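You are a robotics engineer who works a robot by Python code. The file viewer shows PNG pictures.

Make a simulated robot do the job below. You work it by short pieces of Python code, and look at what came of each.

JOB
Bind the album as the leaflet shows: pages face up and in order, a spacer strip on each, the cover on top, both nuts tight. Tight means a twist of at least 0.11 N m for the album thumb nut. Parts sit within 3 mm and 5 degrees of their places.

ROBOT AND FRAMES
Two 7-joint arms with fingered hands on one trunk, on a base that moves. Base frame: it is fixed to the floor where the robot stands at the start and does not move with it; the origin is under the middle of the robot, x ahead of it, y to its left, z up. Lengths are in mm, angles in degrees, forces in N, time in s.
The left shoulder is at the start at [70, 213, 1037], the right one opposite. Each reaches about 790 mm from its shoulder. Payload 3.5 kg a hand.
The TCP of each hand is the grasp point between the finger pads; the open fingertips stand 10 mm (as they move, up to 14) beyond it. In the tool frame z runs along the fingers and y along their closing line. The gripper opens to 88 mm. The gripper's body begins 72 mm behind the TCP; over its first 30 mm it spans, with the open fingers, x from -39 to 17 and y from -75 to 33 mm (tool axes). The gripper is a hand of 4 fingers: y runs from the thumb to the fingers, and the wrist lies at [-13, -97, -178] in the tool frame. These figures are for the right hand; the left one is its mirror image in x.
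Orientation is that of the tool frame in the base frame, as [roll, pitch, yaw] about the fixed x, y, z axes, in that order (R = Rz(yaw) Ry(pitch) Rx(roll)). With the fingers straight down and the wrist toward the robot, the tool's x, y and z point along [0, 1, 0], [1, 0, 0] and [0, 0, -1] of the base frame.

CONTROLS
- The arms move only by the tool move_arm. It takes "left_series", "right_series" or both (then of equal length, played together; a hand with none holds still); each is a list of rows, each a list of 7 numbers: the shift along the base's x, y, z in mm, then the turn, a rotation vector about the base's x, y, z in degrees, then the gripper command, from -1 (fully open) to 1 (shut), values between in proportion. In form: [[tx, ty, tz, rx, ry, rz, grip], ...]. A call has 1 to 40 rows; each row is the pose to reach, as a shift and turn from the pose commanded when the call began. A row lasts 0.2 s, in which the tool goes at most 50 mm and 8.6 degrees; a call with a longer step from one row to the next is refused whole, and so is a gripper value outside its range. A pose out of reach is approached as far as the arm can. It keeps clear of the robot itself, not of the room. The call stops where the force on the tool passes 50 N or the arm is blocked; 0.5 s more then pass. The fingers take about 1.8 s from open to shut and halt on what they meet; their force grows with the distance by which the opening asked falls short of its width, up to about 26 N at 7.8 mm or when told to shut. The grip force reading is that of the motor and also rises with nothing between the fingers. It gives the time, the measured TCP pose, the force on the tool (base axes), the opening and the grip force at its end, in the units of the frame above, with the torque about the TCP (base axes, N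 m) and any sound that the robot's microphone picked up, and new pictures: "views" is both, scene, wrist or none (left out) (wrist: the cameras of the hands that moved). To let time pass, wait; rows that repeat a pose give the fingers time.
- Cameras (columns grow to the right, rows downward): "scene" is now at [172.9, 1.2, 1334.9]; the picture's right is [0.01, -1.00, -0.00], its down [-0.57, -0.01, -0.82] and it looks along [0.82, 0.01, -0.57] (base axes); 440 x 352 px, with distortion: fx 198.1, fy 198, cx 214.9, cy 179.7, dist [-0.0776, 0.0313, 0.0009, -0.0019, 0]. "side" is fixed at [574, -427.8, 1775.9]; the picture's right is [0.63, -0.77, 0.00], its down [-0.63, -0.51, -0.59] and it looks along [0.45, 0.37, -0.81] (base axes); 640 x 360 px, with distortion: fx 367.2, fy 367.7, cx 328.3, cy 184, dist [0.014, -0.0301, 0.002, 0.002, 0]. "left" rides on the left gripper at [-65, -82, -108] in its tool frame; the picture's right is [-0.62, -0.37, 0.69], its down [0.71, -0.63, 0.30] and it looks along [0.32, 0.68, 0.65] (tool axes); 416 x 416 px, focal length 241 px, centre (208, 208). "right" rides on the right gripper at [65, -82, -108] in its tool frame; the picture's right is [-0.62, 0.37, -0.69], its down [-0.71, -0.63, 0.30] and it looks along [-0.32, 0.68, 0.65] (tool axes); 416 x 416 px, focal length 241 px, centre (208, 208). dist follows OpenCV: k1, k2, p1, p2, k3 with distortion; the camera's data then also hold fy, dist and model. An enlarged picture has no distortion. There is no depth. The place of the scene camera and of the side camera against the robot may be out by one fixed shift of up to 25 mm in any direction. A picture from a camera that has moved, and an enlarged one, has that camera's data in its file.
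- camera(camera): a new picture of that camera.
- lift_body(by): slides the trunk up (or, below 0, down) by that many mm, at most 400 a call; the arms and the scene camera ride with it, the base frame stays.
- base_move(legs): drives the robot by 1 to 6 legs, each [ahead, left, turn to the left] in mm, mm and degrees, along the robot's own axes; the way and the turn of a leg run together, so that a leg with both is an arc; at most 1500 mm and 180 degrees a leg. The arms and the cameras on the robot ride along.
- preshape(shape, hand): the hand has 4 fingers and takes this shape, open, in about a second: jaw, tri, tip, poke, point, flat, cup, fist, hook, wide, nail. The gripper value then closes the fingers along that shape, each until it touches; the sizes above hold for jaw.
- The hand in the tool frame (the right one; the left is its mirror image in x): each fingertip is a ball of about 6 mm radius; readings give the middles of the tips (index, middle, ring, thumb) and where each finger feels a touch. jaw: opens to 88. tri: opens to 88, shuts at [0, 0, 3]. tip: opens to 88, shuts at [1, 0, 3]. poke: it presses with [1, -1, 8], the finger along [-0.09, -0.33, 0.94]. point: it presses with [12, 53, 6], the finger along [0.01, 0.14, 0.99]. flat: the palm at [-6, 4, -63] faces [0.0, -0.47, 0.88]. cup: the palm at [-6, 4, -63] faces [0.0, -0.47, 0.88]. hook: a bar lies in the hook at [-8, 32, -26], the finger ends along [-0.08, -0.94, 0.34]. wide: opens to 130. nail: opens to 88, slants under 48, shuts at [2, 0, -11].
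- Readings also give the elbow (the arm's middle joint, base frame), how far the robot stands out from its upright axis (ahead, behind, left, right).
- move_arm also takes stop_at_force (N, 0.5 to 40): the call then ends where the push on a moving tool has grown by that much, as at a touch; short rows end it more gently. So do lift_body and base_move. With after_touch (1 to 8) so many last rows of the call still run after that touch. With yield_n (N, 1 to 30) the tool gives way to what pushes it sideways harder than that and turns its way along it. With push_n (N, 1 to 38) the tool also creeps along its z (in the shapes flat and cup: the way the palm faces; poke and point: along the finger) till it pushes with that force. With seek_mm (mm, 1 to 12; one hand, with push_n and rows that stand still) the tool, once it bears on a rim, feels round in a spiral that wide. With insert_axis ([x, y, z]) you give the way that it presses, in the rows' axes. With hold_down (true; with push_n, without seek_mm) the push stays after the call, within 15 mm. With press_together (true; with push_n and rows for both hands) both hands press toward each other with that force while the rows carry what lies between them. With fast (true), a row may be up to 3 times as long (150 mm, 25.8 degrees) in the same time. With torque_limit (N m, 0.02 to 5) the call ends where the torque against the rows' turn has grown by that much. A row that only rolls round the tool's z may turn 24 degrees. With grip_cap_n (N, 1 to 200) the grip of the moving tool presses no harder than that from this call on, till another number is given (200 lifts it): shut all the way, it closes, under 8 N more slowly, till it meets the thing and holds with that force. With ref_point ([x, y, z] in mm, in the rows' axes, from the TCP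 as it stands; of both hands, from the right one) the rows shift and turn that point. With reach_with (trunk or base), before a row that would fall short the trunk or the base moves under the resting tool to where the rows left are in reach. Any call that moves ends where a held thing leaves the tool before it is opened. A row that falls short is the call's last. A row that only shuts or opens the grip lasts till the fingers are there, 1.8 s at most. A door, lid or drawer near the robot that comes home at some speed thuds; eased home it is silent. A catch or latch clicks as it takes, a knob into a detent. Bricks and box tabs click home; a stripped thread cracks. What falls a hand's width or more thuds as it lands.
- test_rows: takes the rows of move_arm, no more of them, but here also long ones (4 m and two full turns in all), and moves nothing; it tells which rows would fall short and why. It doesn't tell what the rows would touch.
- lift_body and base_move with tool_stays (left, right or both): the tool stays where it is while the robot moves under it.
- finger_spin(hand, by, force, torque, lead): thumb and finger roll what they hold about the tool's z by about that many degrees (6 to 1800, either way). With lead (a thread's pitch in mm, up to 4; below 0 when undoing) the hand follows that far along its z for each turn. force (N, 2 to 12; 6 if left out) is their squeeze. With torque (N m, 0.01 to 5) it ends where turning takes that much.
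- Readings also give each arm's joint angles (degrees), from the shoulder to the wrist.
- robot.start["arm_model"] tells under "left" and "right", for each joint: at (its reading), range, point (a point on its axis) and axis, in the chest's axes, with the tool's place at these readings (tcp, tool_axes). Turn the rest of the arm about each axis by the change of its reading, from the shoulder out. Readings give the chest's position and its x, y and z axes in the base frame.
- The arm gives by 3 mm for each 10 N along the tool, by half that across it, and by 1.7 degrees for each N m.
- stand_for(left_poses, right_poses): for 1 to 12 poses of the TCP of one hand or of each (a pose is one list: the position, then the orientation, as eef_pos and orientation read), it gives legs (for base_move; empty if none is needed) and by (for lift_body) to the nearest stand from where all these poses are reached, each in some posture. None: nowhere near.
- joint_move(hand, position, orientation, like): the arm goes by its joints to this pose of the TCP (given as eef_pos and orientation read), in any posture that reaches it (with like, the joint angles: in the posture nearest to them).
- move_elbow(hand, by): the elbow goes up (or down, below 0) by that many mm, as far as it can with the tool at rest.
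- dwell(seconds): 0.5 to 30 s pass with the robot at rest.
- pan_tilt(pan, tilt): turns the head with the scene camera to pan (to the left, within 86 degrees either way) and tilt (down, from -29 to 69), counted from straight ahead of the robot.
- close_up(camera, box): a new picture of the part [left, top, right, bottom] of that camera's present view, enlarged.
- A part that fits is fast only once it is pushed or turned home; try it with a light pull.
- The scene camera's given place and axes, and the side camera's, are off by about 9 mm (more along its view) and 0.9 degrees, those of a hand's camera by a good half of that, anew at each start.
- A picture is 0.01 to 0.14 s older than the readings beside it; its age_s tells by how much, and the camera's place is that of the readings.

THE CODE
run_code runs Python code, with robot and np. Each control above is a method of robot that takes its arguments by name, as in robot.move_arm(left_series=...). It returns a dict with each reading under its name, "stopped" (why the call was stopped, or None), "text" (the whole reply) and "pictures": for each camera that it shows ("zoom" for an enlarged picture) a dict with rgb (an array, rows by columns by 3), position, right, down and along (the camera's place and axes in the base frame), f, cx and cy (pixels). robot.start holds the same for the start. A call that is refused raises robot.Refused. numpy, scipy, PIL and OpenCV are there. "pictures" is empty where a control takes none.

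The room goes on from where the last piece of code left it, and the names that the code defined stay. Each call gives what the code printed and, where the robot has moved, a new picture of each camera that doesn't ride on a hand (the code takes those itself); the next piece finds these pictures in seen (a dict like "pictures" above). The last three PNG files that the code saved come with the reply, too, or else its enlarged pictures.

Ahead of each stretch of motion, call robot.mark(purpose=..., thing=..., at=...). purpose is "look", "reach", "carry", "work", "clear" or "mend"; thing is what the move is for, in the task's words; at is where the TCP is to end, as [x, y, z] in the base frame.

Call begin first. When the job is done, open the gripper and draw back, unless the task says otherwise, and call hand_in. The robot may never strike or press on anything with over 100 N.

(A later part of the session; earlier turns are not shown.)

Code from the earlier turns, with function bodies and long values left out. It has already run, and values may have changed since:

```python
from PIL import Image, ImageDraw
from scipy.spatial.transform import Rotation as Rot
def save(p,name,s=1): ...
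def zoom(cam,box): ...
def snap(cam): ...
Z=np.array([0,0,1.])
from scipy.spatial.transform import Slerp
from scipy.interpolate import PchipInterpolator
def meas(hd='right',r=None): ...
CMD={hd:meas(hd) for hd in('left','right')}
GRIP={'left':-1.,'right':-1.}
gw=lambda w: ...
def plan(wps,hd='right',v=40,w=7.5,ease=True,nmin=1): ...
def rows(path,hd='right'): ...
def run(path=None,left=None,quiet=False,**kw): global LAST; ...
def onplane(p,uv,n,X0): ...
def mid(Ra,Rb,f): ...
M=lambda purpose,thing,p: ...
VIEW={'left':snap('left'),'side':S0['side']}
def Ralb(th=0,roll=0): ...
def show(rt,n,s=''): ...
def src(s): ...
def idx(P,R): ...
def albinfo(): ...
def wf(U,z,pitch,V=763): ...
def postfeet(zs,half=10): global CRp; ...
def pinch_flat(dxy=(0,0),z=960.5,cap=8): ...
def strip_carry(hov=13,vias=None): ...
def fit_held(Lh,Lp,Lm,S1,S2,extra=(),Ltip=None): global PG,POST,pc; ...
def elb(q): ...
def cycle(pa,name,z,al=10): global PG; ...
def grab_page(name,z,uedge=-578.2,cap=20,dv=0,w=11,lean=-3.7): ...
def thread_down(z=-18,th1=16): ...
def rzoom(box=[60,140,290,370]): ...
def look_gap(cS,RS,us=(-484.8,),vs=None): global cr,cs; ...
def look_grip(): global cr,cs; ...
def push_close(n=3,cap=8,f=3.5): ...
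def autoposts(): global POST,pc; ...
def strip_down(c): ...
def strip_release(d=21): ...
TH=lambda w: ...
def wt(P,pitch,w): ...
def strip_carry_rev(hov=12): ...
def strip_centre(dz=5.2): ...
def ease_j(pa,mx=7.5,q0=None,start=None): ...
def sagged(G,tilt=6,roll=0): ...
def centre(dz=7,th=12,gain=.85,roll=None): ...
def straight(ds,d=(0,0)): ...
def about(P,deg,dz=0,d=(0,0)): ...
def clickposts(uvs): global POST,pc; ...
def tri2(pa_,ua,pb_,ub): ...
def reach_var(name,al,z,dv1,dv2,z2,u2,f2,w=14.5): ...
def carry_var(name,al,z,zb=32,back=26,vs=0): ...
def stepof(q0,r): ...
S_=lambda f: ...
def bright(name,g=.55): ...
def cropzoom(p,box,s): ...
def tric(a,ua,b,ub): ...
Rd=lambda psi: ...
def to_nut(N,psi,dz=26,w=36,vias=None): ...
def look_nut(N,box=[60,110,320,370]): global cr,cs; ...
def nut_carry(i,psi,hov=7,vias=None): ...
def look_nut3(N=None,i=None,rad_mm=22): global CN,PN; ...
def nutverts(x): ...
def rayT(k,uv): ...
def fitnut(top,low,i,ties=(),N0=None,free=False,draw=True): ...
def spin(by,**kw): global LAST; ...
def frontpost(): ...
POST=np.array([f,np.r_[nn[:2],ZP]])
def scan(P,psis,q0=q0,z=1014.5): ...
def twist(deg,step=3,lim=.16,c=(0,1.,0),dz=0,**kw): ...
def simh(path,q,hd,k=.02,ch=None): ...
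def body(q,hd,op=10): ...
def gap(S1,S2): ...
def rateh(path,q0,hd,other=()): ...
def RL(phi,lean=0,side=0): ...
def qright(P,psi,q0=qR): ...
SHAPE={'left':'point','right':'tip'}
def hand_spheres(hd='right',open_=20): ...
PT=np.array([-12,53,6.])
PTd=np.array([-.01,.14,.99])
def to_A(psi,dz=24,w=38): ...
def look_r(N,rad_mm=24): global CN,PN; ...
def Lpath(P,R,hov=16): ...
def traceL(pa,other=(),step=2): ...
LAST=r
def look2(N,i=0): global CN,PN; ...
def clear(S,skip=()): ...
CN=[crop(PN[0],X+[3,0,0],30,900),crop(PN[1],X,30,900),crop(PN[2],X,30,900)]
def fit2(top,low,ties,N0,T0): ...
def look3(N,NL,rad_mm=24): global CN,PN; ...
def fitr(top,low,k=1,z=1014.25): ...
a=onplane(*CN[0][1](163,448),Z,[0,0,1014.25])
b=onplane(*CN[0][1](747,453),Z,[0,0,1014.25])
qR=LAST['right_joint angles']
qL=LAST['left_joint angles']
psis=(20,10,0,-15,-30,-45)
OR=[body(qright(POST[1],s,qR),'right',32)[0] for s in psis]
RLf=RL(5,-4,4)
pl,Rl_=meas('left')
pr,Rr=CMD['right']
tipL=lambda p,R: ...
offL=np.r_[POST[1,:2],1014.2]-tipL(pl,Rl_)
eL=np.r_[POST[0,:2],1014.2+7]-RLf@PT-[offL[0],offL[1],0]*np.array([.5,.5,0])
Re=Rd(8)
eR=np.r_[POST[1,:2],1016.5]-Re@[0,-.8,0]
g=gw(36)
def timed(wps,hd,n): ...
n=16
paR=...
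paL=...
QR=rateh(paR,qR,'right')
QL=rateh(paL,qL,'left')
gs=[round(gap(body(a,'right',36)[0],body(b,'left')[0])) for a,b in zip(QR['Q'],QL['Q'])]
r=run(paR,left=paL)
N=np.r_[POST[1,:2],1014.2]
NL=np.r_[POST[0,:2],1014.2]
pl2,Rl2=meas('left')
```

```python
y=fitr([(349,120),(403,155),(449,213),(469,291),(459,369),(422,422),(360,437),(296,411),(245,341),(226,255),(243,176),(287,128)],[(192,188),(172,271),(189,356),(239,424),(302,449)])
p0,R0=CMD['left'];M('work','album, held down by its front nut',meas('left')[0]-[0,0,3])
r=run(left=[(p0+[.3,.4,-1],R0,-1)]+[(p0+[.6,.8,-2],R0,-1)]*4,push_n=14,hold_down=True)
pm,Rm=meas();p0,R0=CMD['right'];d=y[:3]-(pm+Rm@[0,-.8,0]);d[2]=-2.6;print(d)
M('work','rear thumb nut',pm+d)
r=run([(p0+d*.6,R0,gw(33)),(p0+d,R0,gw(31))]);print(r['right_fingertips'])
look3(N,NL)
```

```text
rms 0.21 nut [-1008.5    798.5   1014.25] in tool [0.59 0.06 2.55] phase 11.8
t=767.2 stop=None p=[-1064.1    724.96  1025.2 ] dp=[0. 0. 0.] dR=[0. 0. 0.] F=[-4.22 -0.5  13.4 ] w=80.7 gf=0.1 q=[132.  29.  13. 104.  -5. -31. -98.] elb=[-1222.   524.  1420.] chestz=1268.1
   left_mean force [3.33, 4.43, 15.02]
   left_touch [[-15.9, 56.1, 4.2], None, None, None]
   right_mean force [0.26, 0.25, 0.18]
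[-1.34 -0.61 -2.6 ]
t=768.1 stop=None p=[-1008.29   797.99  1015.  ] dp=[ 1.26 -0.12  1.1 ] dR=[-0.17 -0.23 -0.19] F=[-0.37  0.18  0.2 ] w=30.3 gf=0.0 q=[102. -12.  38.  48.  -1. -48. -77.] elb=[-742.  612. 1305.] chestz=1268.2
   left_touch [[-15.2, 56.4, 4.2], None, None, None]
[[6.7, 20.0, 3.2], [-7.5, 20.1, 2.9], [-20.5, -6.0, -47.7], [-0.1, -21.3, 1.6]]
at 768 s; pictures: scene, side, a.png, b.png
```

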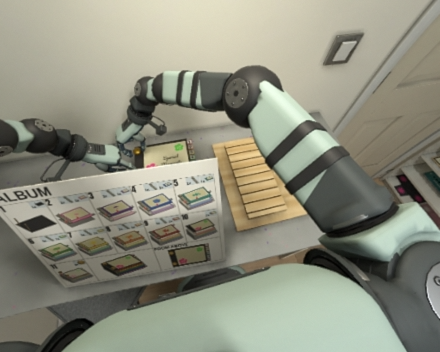

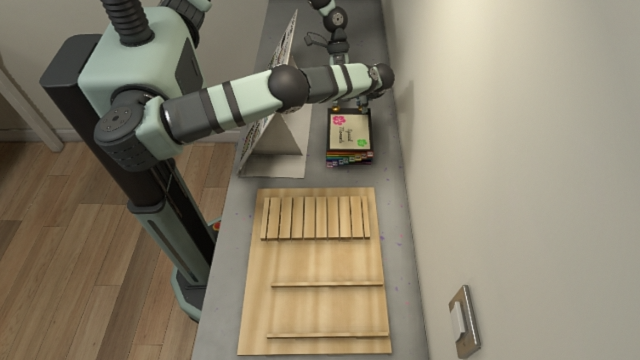

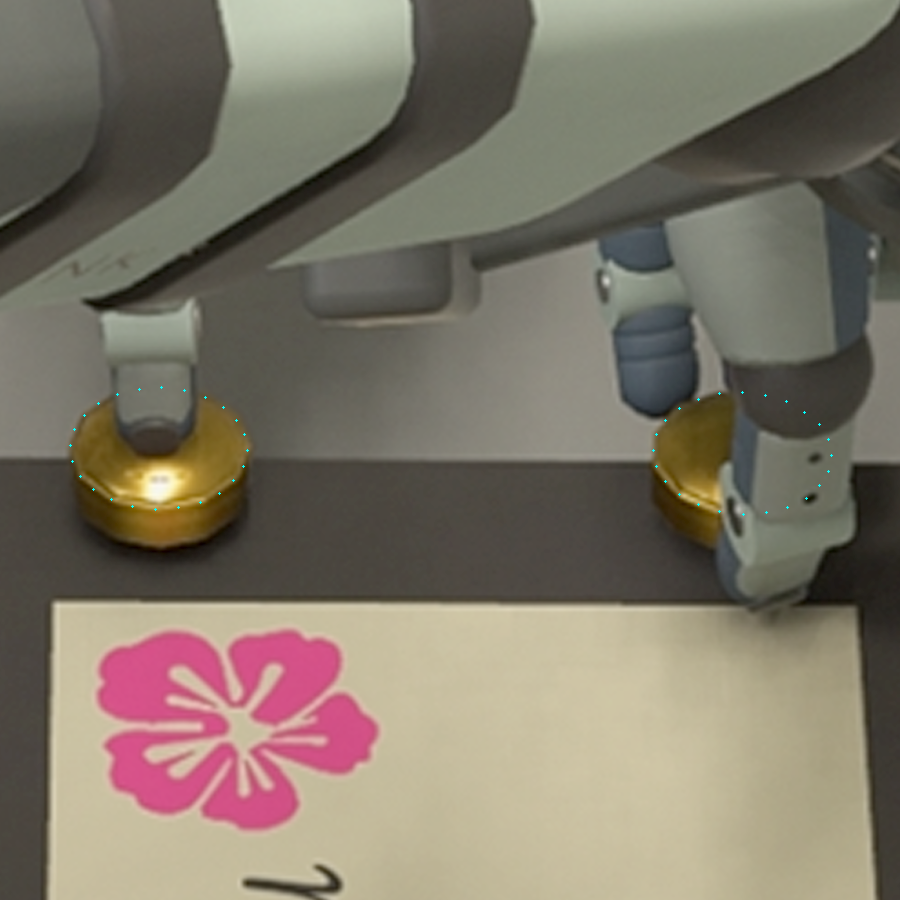

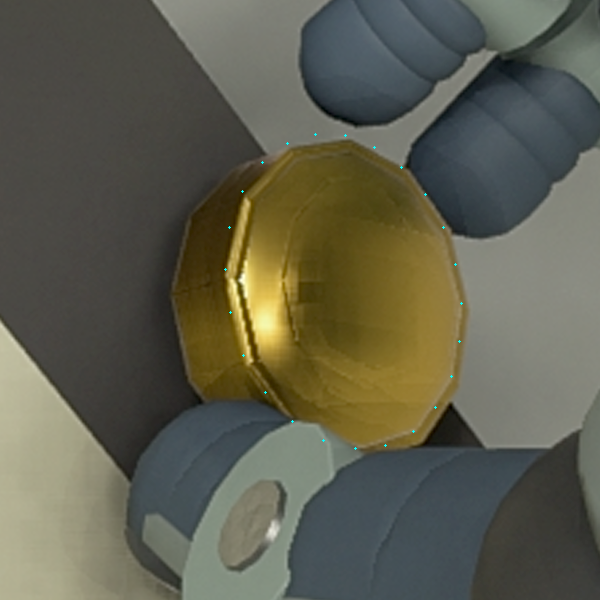

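```python
p0,R0=CMD['right'];pe=p0+[.2,.4,-1.0]
r=run([(pe,R0,gw(28)),(pe,R0,1)],grip_cap_n=24);print(r['right_fingertips'],r['right_ft_torque'])
t=r.get('right_touch');ok=t and all(t[i] is not None and t[i][2]<7 for i in(0,1,3)) and abs(r['right_ft_torque'][2])<.07 and abs(r['right_wrist_force'][2])<3
if ok: r=twist(-45,step=2.5,lim=.17,c=(-.4,-1.,0))
print(r['left_wrist_force'],r['left_ft_torque'])
look3(N,NL)
```

```text
t=769.6 stop=None p=[-1010.06   797.91  1013.2 ] dp=[-0.71 -0.6   0.3 ] dR=[-0.18 -0.13 -0.19] F=[ 0.89  0.43 -0.1 ] w=17.1 gf=17.3 q=[102. -12.  38.  48.  -1. -48. -77.] elb=[-743.  611. 1304.] chestz=1268.2
   left_touch [[-16.8, 56.9, 4.4], None, None, None]
   right_touch [[6.3, 8.8, 2.8], [-6.0, 8.1, 3.2], None, [0.0, -12.7, 2.1]]
[[6.7, 12.1, 3.5], [-8.2, 11.2, 2.9], [-21.0, -5.4, -48.3], [1.4, -16.8, 2.3]] [-0.04, -0.01, 0.01]
t=773.1 stop=stopped in row 9 (right hand): the torque grew by the amount asked; the commanded pose is now the measured one p=[-1007.67   799.81  1012.8 ] dp=[0. 0. 0.] dR=[0. 0. 0.] F=[ 2.32  1.97 -0.2 ] w=13.3 gf=24.0 q=[108.  -8.  42.  64.   6. -27. -64.] elb=[-723.  610. 1335.] chestz=1268.1
   left_touch [[-14.7, 57.3, 4.0], None, None, None]
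   right_touch [[3.0, 10.2, 2.4], [-9.2, 5.9, 1.1], None, [-1.9, -13.3, 1.8]]
 turned [  0.2  -0.  -20.2] torque [0.01, -0.01, 0.17] [[4.5, 13.3, 2.6], [-12.3, 8.3, 2.3], [-21.4, -3.5, -55.1], [-4.1, -16.0, 2.6]]
[2.2, 4.5, 14.4] [-0.38, 0.66, -0.14]
at 773 s; pictures: scene, side, a.png, b.png
```

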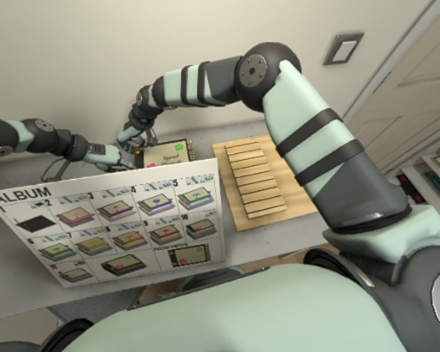

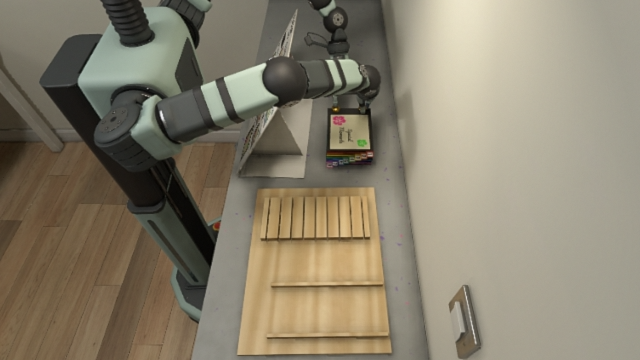

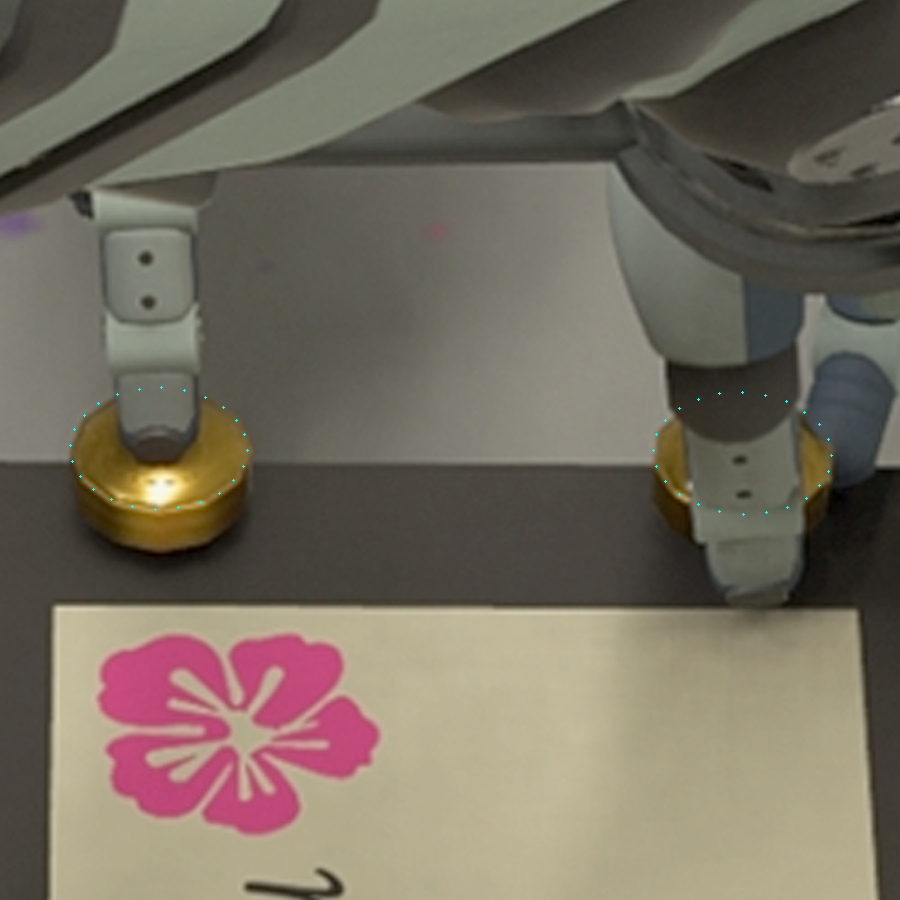

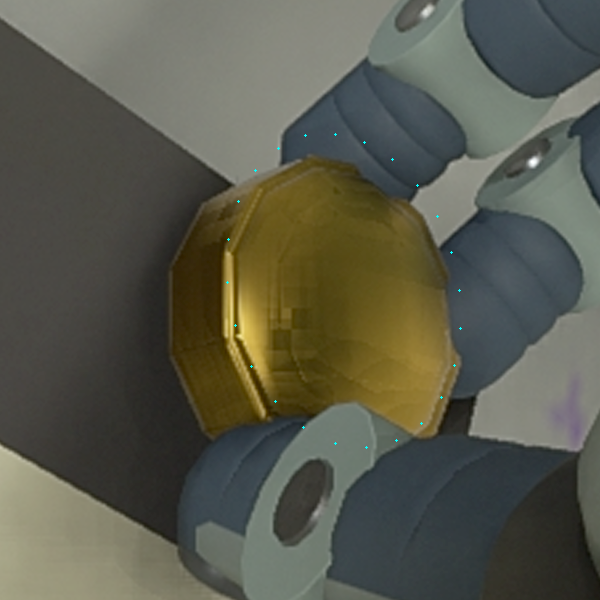

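```python
y2=fitr([(310,155),(254,182),(225,250),(227,337),(264,416),(461,360),(437,432)],[(204,203),(171,268),(171,355),(206,435)])
print(LAST['text'][-900:])
VIEW['left']=snap('left');Image.fromarray(VIEW['left']['rgb']).resize((832,832)).save('c.png')
```

```text
rms 0.19 nut [-1005.61   799.25  1014.23] in tool [ 0.11 -2.13 -1.43] phase 7.5
on: [-179.9, 0.0, 117.8]
right_wrist_force: [-0.5, -3.0, -0.2]
right_ft_torque: [0.01, -0.01, 0.17]
right_gripper_width: 13.3
right_finger_force: 24.0
right_shape: tri
right_fingertips: [[4.5, 13.3, 2.6], [-12.3, 8.3, 2.3], [-21.4, -3.5, -55.1], [-4.1, -16.0, 2.6]]
right_touch: [[3.0, 10.2, 2.4], [-9.2, 5.9, 1.1], -, [-1.9, -13.3, 1.8]]
right_joint angles: [107.7, -8.3, 41.5, 63.5, 5.9, -27.2, -64.1]
right_elbow: [946.0, 0.6, 1335.0]
right joints allow a turn about the tool's z of: [80.0, -30.0]
trunk travel left (down, up): [-831.0, 9.0]
robot x, y, heading: [818.5, 364.9, -47.8]
stands out: [594.0, 265.0, 421.0, 271.0]
chest position: [824.4, 363.2, 1268.1]
chest axes: [[0.6687, -0.7435, -0.0023], [0.7435, 0.6687, -0.0015], [0.0026, -0.0007, 1.0]]
head pan, tilt: [-15.0, 61.9]
stopped in row 9 (right hand): the torque grew by the amount asked; the commanded pose is now the measured one
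at 773 s; pictures: c.png
```

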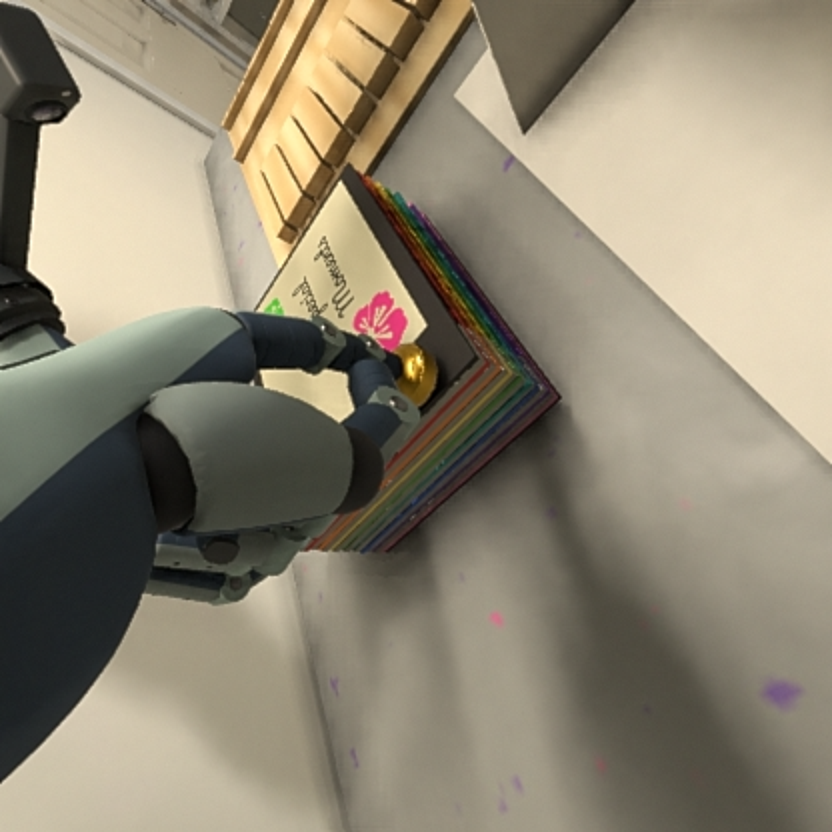

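```python
qR=LAST['right_joint angles'];qL=LAST['left_joint angles']
pl,Rl_=meas('left');CMD['left']=(pl-[0,0,7],Rl_);pr,Rr=CMD['right'];g=gw(40)
eR=np.array([-880,765,1150.]);Re=Rd(-10);eL=np.array([-1150,745,1180.]);ReL=RL(8,-8,0)
n=13
paR=timed([(1,pr,Rr,g),(4,pr+[0,0,1],Rr,g),(6,pr+[4,-1,26],Rr,gw(50)),(9,pr+[50,-14,88],mid(Rr,Re,.6),gw(75)),(12,eR+[-8,2,-4],Re,-1),(13,eR,Re,-1)],'right',n)
paL=timed([(2,pl-[0,0,6],Rl_,-1),(4,pl+[-1,0,8],Rl_,-1),(6,pl+[-10,2,38],Rl_,-1),(9,pl+[-46,12,106],mid(Rl_,ReL,.6),-1),(12,eL+[4,0,-5],ReL,-1),(13,eL,ReL,-1)],'left',n)
QR=rateh(paR,qR,'right');QL=rateh(paL,qL,'left');show(QR,n);show(QL,n)
gs=[round(gap(body(a,'right',(1-c[2])*44)[0],body(b,'left')[0])) for a,b,c in zip(QR['Q'],QL['Q'],paR)];print(gs)
SHAPE['left']='jaw';print(clear(body(QL['Q'][-1],'left',88)[0]));SHAPE['left']='point'
print(robot.test_rows(right_series=rows(paR),left_series=rows(paL,'left'))['text'][:100])
```

```text
13 rows; margin 14.0 err 0 step 5 {'wall': 73, 'leaf': 64, 'rib': 91, 'board': 188, 'table': 64, 'switch': 361} end q [133.  14.  38.  91.   3. -35. -66.]
 13 rows; margin 22.0 err 0 step 5 {'wall': 130, 'leaf': 22, 'rib': 25, 'board': 245, 'table': 69, 'switch': 650} end q [148.  29.   7.  87.  -1. -62. -92.]
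[23, 23, 22, 22, 23, 26, 31, 50, 67, 90, 123, 148, 159]
{'wall': np.float64(129.63434388050746), 'leaf': np.float64(104.26432928268412), 'rib': np.float64(138.91527666105225), 'board': np.float64(390.42919071527325), 'table': np.float64(225.04017724011146), 'switch': np.float64(724.223481529236)}
every row is in reach
left fingertips at the last pose, as now bent (base frame): [[1317.0, 144.0, 1
at 773 s; pictures: scene, side
```

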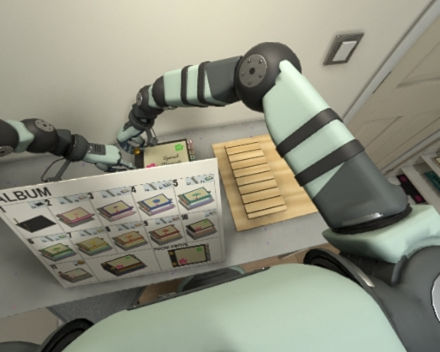

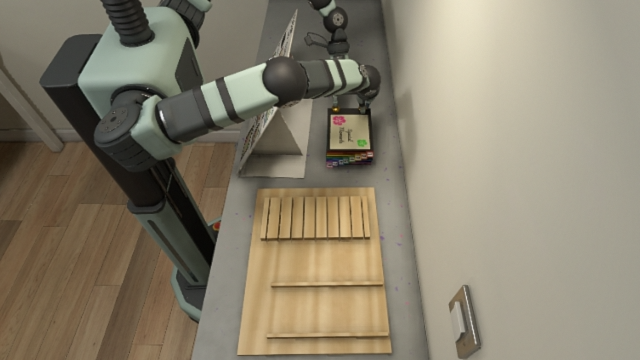

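```python
eR=np.array([-880,780,1180.])
n=14
paR=timed([(1,pr,Rr,g),(4,pr+[0,0,1],Rr,g),(6,pr+[4,-1,26],Rr,gw(50)),(9,pr+[44,-9,92],mid(Rr,Re,.6),gw(75)),(13,eR+[-7,1,-5],Re,-1),(14,eR,Re,-1)],'right',n)
paL=timed([(2,pl-[0,0,6],Rl_,-1),(4,pl+[-1,0,8],Rl_,-1),(6,pl+[-10,2,38],Rl_,-1),(9,pl+[-42,11,100],mid(Rl_,ReL,.6),-1),(13,eL+[4,0,-5],ReL,-1),(14,eL,ReL,-1)],'left',n)
QR=rateh(paR,qR,'right');show(QR,n);assert QR['cl']['wall']>40 and QR['cl']['leaf']>30
M('clear','album',eR)
r=run(paR,left=paL)
r=robot.preshape(shape='jaw',hand='left');LAST=r;print(r['left_gripper_width'],r['right_gripper_width'],r['left_wrist_force'],r['right_wrist_force'])
ps=zoom('side',[300,85,407,175]);save(ps,'a.png',2)
VIEW['left']=snap('left');Image.fromarray(VIEW['left']['rgb']).resize((832,832)).save('b.png')
s=snap('right');Image.fromarray(s['rgb']).resize((832,832)).save('c.png')
```

```text
14 rows; margin 14.0 err 0 step 4 {'wall': 73, 'leaf': 64, 'rib': 91, 'board': 204, 'table': 64, 'switch': 366} end q [134.  13.  39.  85.   3. -41. -64.]
t=777.9 stop=None p=[-880.37  780.5  1180.5 ] dp=[-0.37  0.5   0.5 ] dR=[-0.2   0.04 -0.6 ] F=[-0.05 -1.14  0.5 ] w=81.2 gf=0.2 q=[135.  14.  40.  86.   5. -40. -65.] elb=[-609.  551. 1457.] chestz=1266.8
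t=777.9 stop=None p=[-1152.8    743.48  1181.  ] dp=[-2.8  -1.52  1.  ] dR=[-0.04  1.71  0.01] F=[-0.73 -0.56 -0.5 ] w=0.0 gf=0.0 q=[150.  28.   6.  89.   1. -62. -93.] elb=[-1219.   466.  1481.] chestz=1266.8
78.2 81.2 [-0.1, 0.9, -0.2] [0.1, 0.2, -0.4]
at 780 s; pictures: scene, side, a.png, b.png, c.png
```

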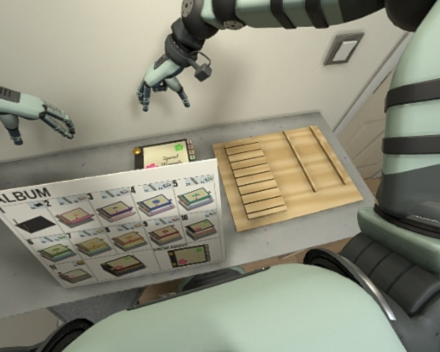

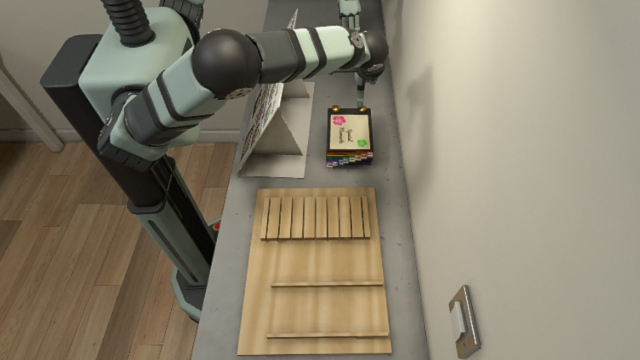

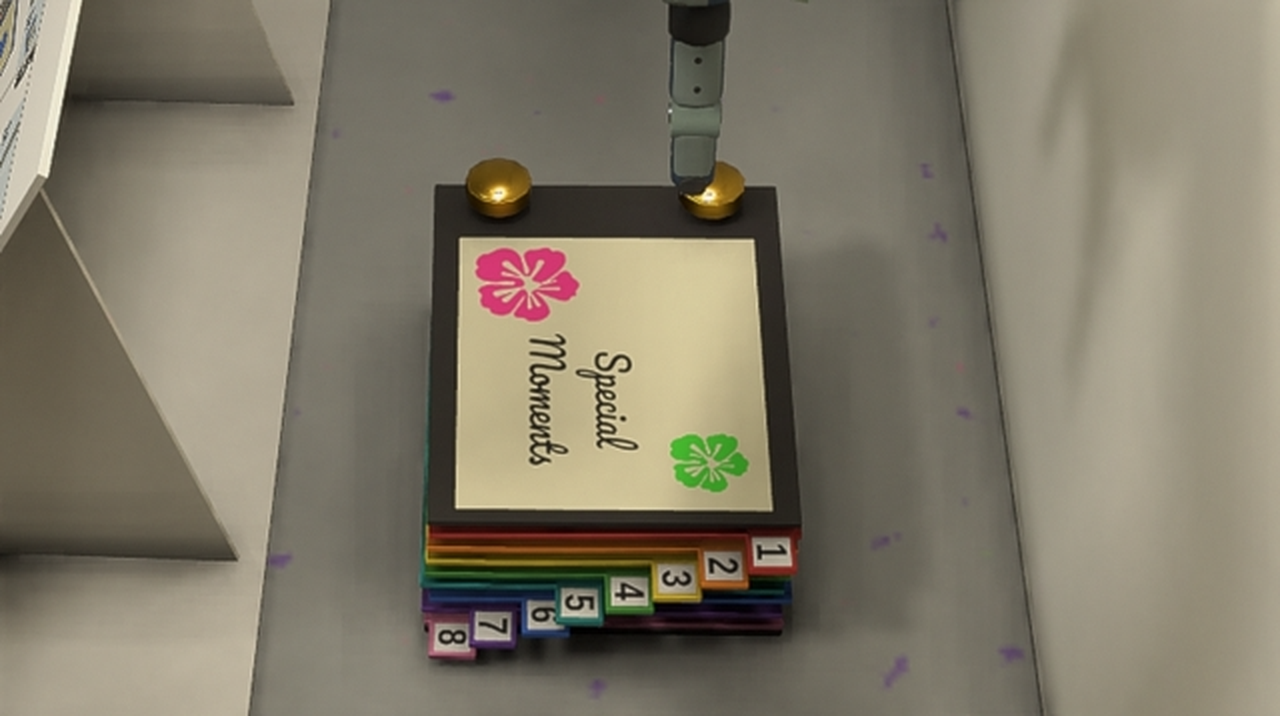

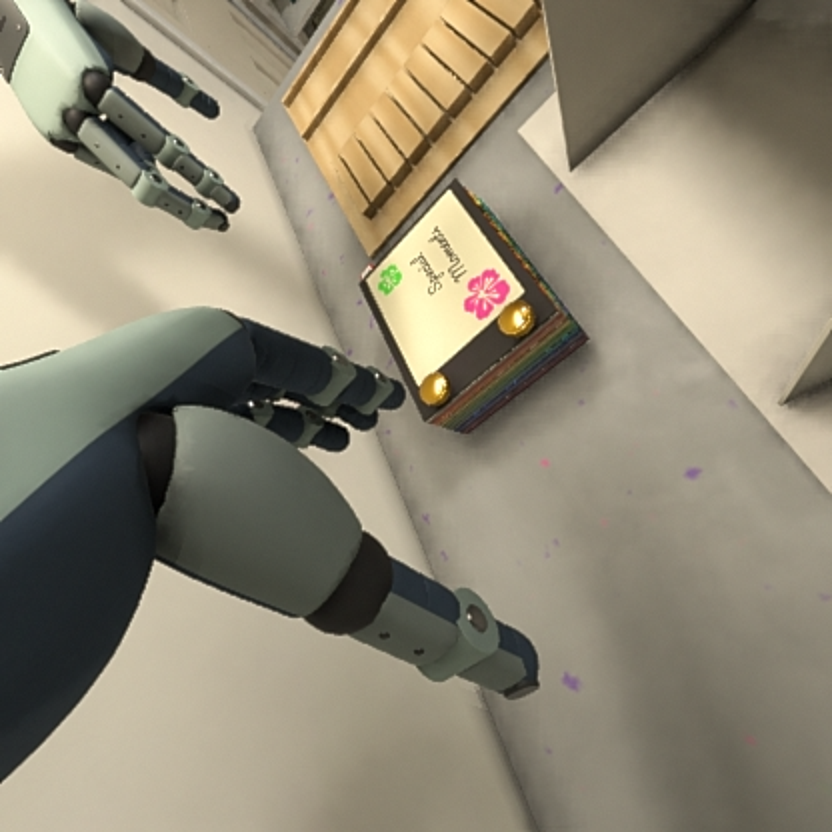

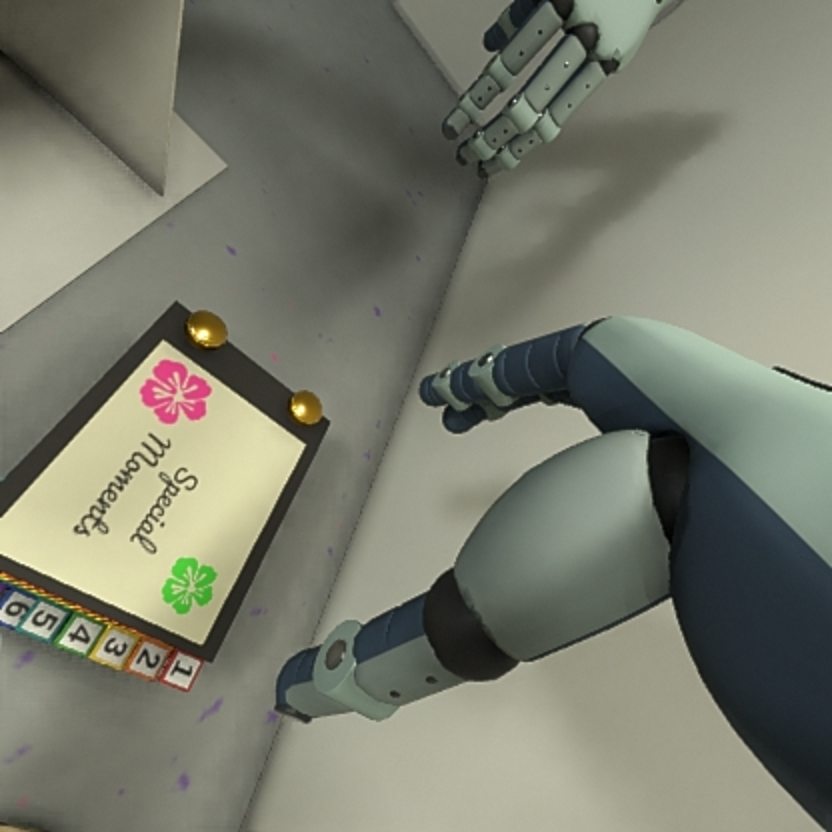

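```python
f=lambda u,z:onplane(ps,((u[0]+.5)/2-.5,(u[1]+.5)/2-.5),Z,[0,0,z])
a,b=f((498,182),1014.25),f((712,184),1014.25);POST[0,:2]=a[:2];POST[1,:2]=b[:2];pc=POST.mean(0);albinfo();A=Ralb()
tabs=[(772,553),(724,567),(676,579),(629,591),(580,603),(545,615),(493,627),(452,638)]
L=np.array([A.T@(f(u,995.3-7*i)-pc) for i,u in enumerate(tabs)]);k=np.polyfit(range(8),L[:,1],1);dv=L[:,1]-np.polyval(k,range(8))
print('tab reach',L[:,0].round(1),'side dev',dv.round(1),'deg',np.degrees(dv/L[:,0]).round(1))
print('cover corners',[(A.T@(f(u,1002.4)-pc))[:2].round(1) for u in((436,185),(776,187),(428,521),(800,522))])
sZ=zoom('side',[200,0,420,200]);save(sZ,'a.png',2)
s=snap('scene');z=zoom('scene',[0,150,240,300]);save(z,'b.png',3)
z=zoom('left',[195,135,305,225]);save(z,'c.png',2);bright('c.png',.7)
```

```text
yaw -1.7 shift [-16.61 -18.33] 24.7 [[-1007.87   718.57  1010.4 ]
 [-1005.51   798.81  1010.4 ]]
tab reach [165.2 165.9 165.7 165.5 165.5 165.4 165.5 165.2] side dev [ 0.5  0.2 -0.2 -0.5 -1.7  1.9 -0.7  0.4] deg [ 0.2  0.1 -0.1 -0.2 -0.6  0.7 -0.2  0.1]
cover corners [array([-11. , -63.7]), array([-11.7,  65.7]), array([158.5, -63.2]), array([157. ,  65.8])]
at 783 s; pictures: a.png, b.png, c.png
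```

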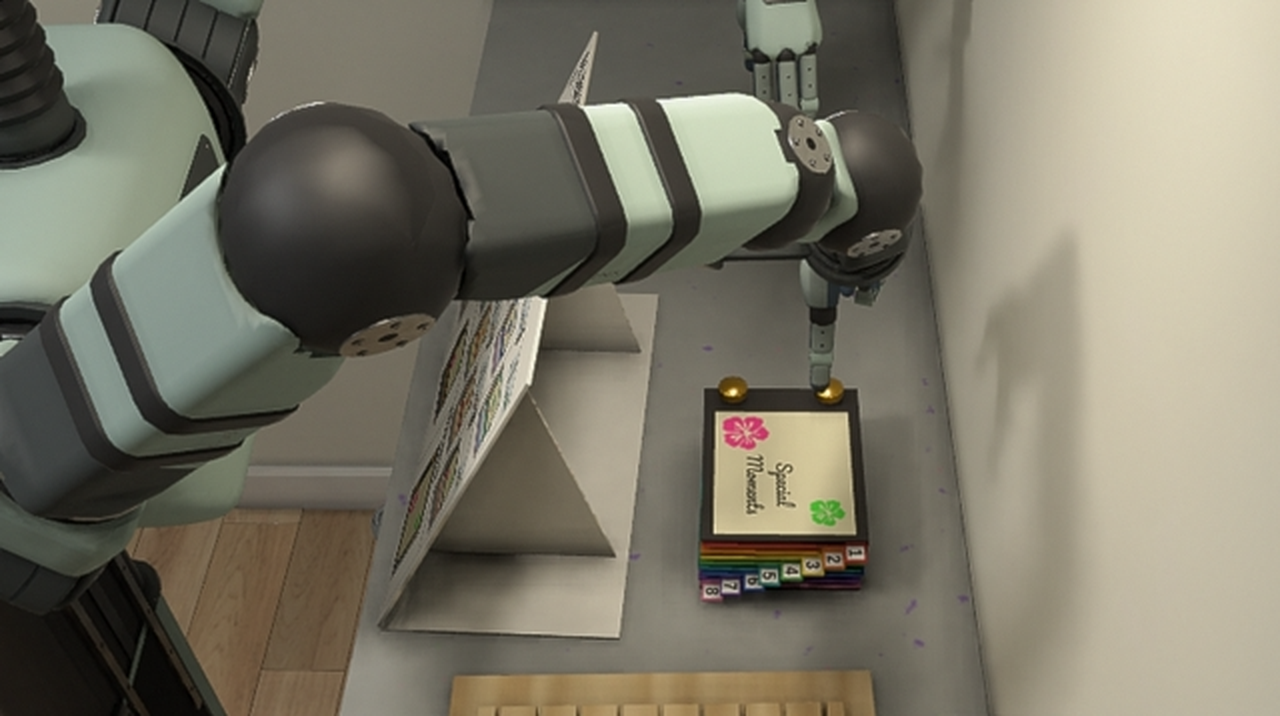

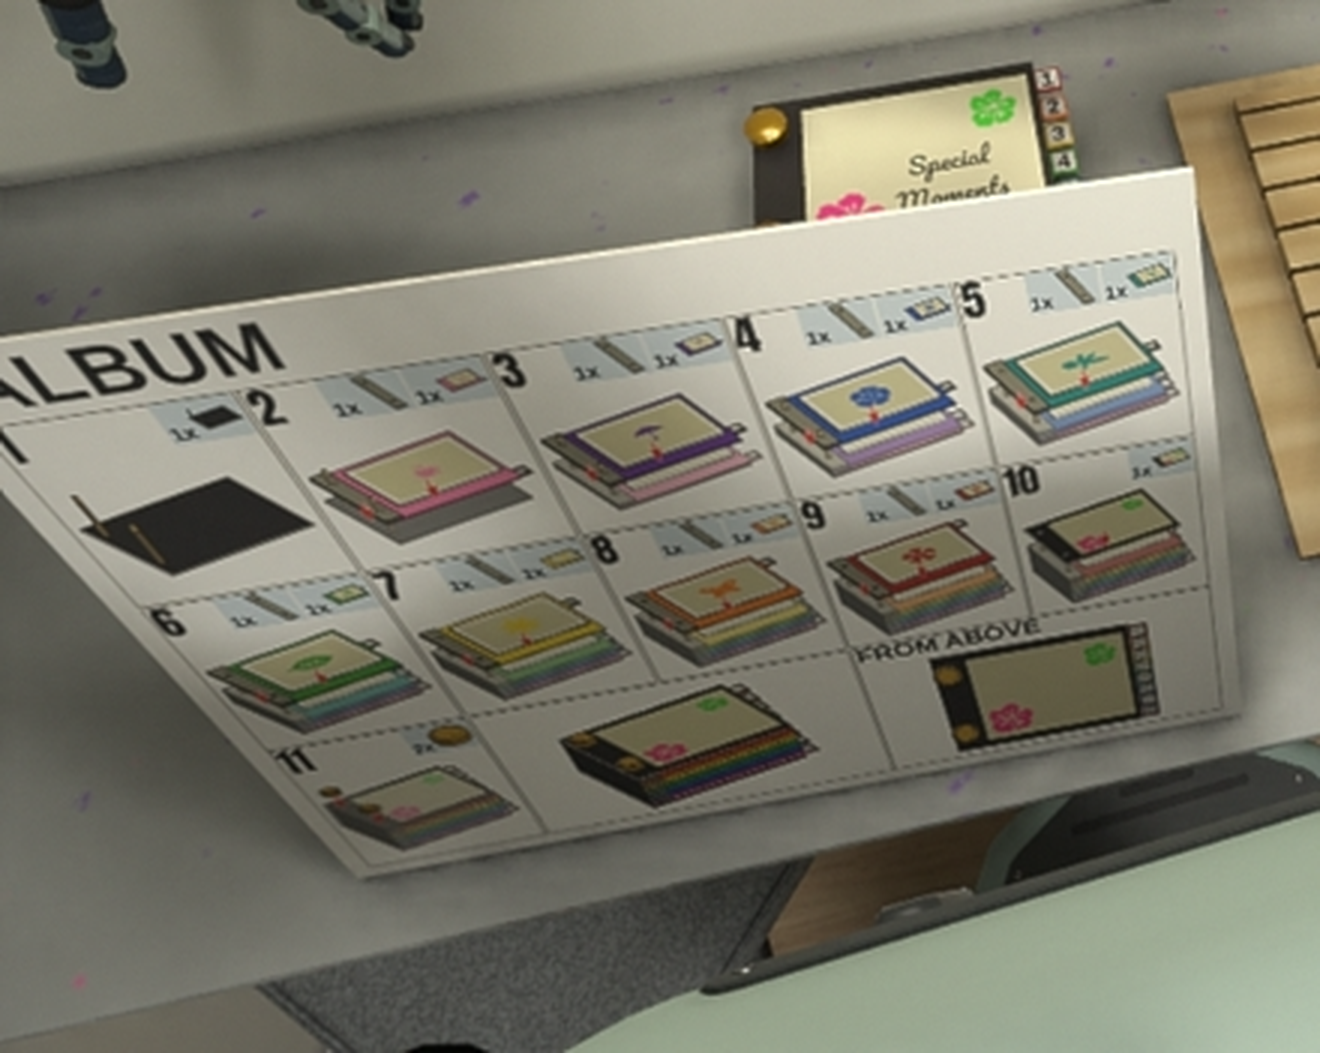

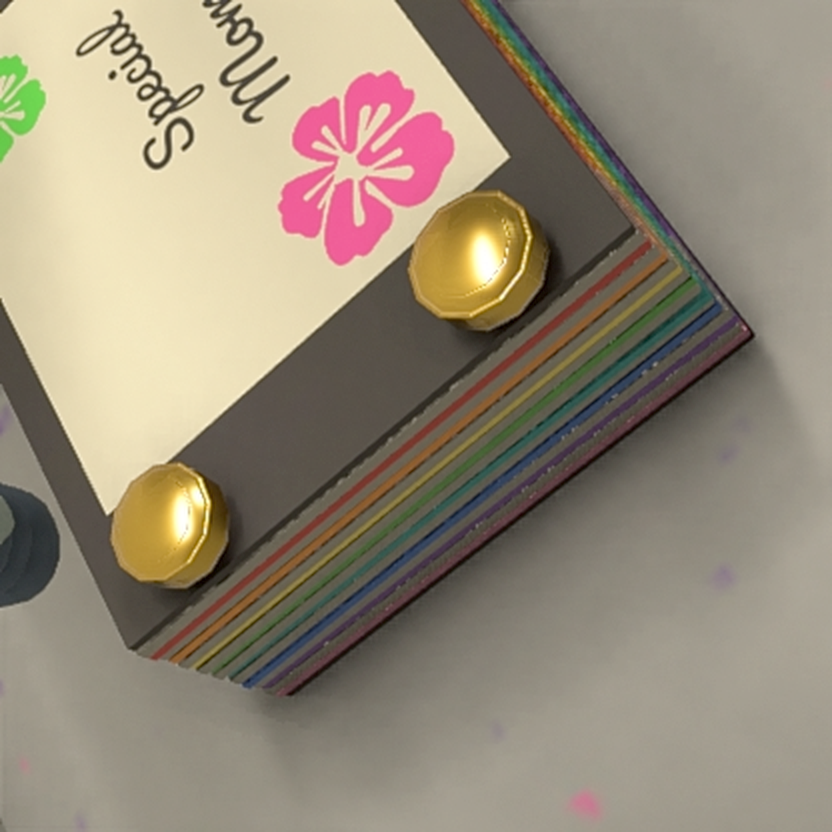

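Request:
hand_in()

```text
Handed in.
```

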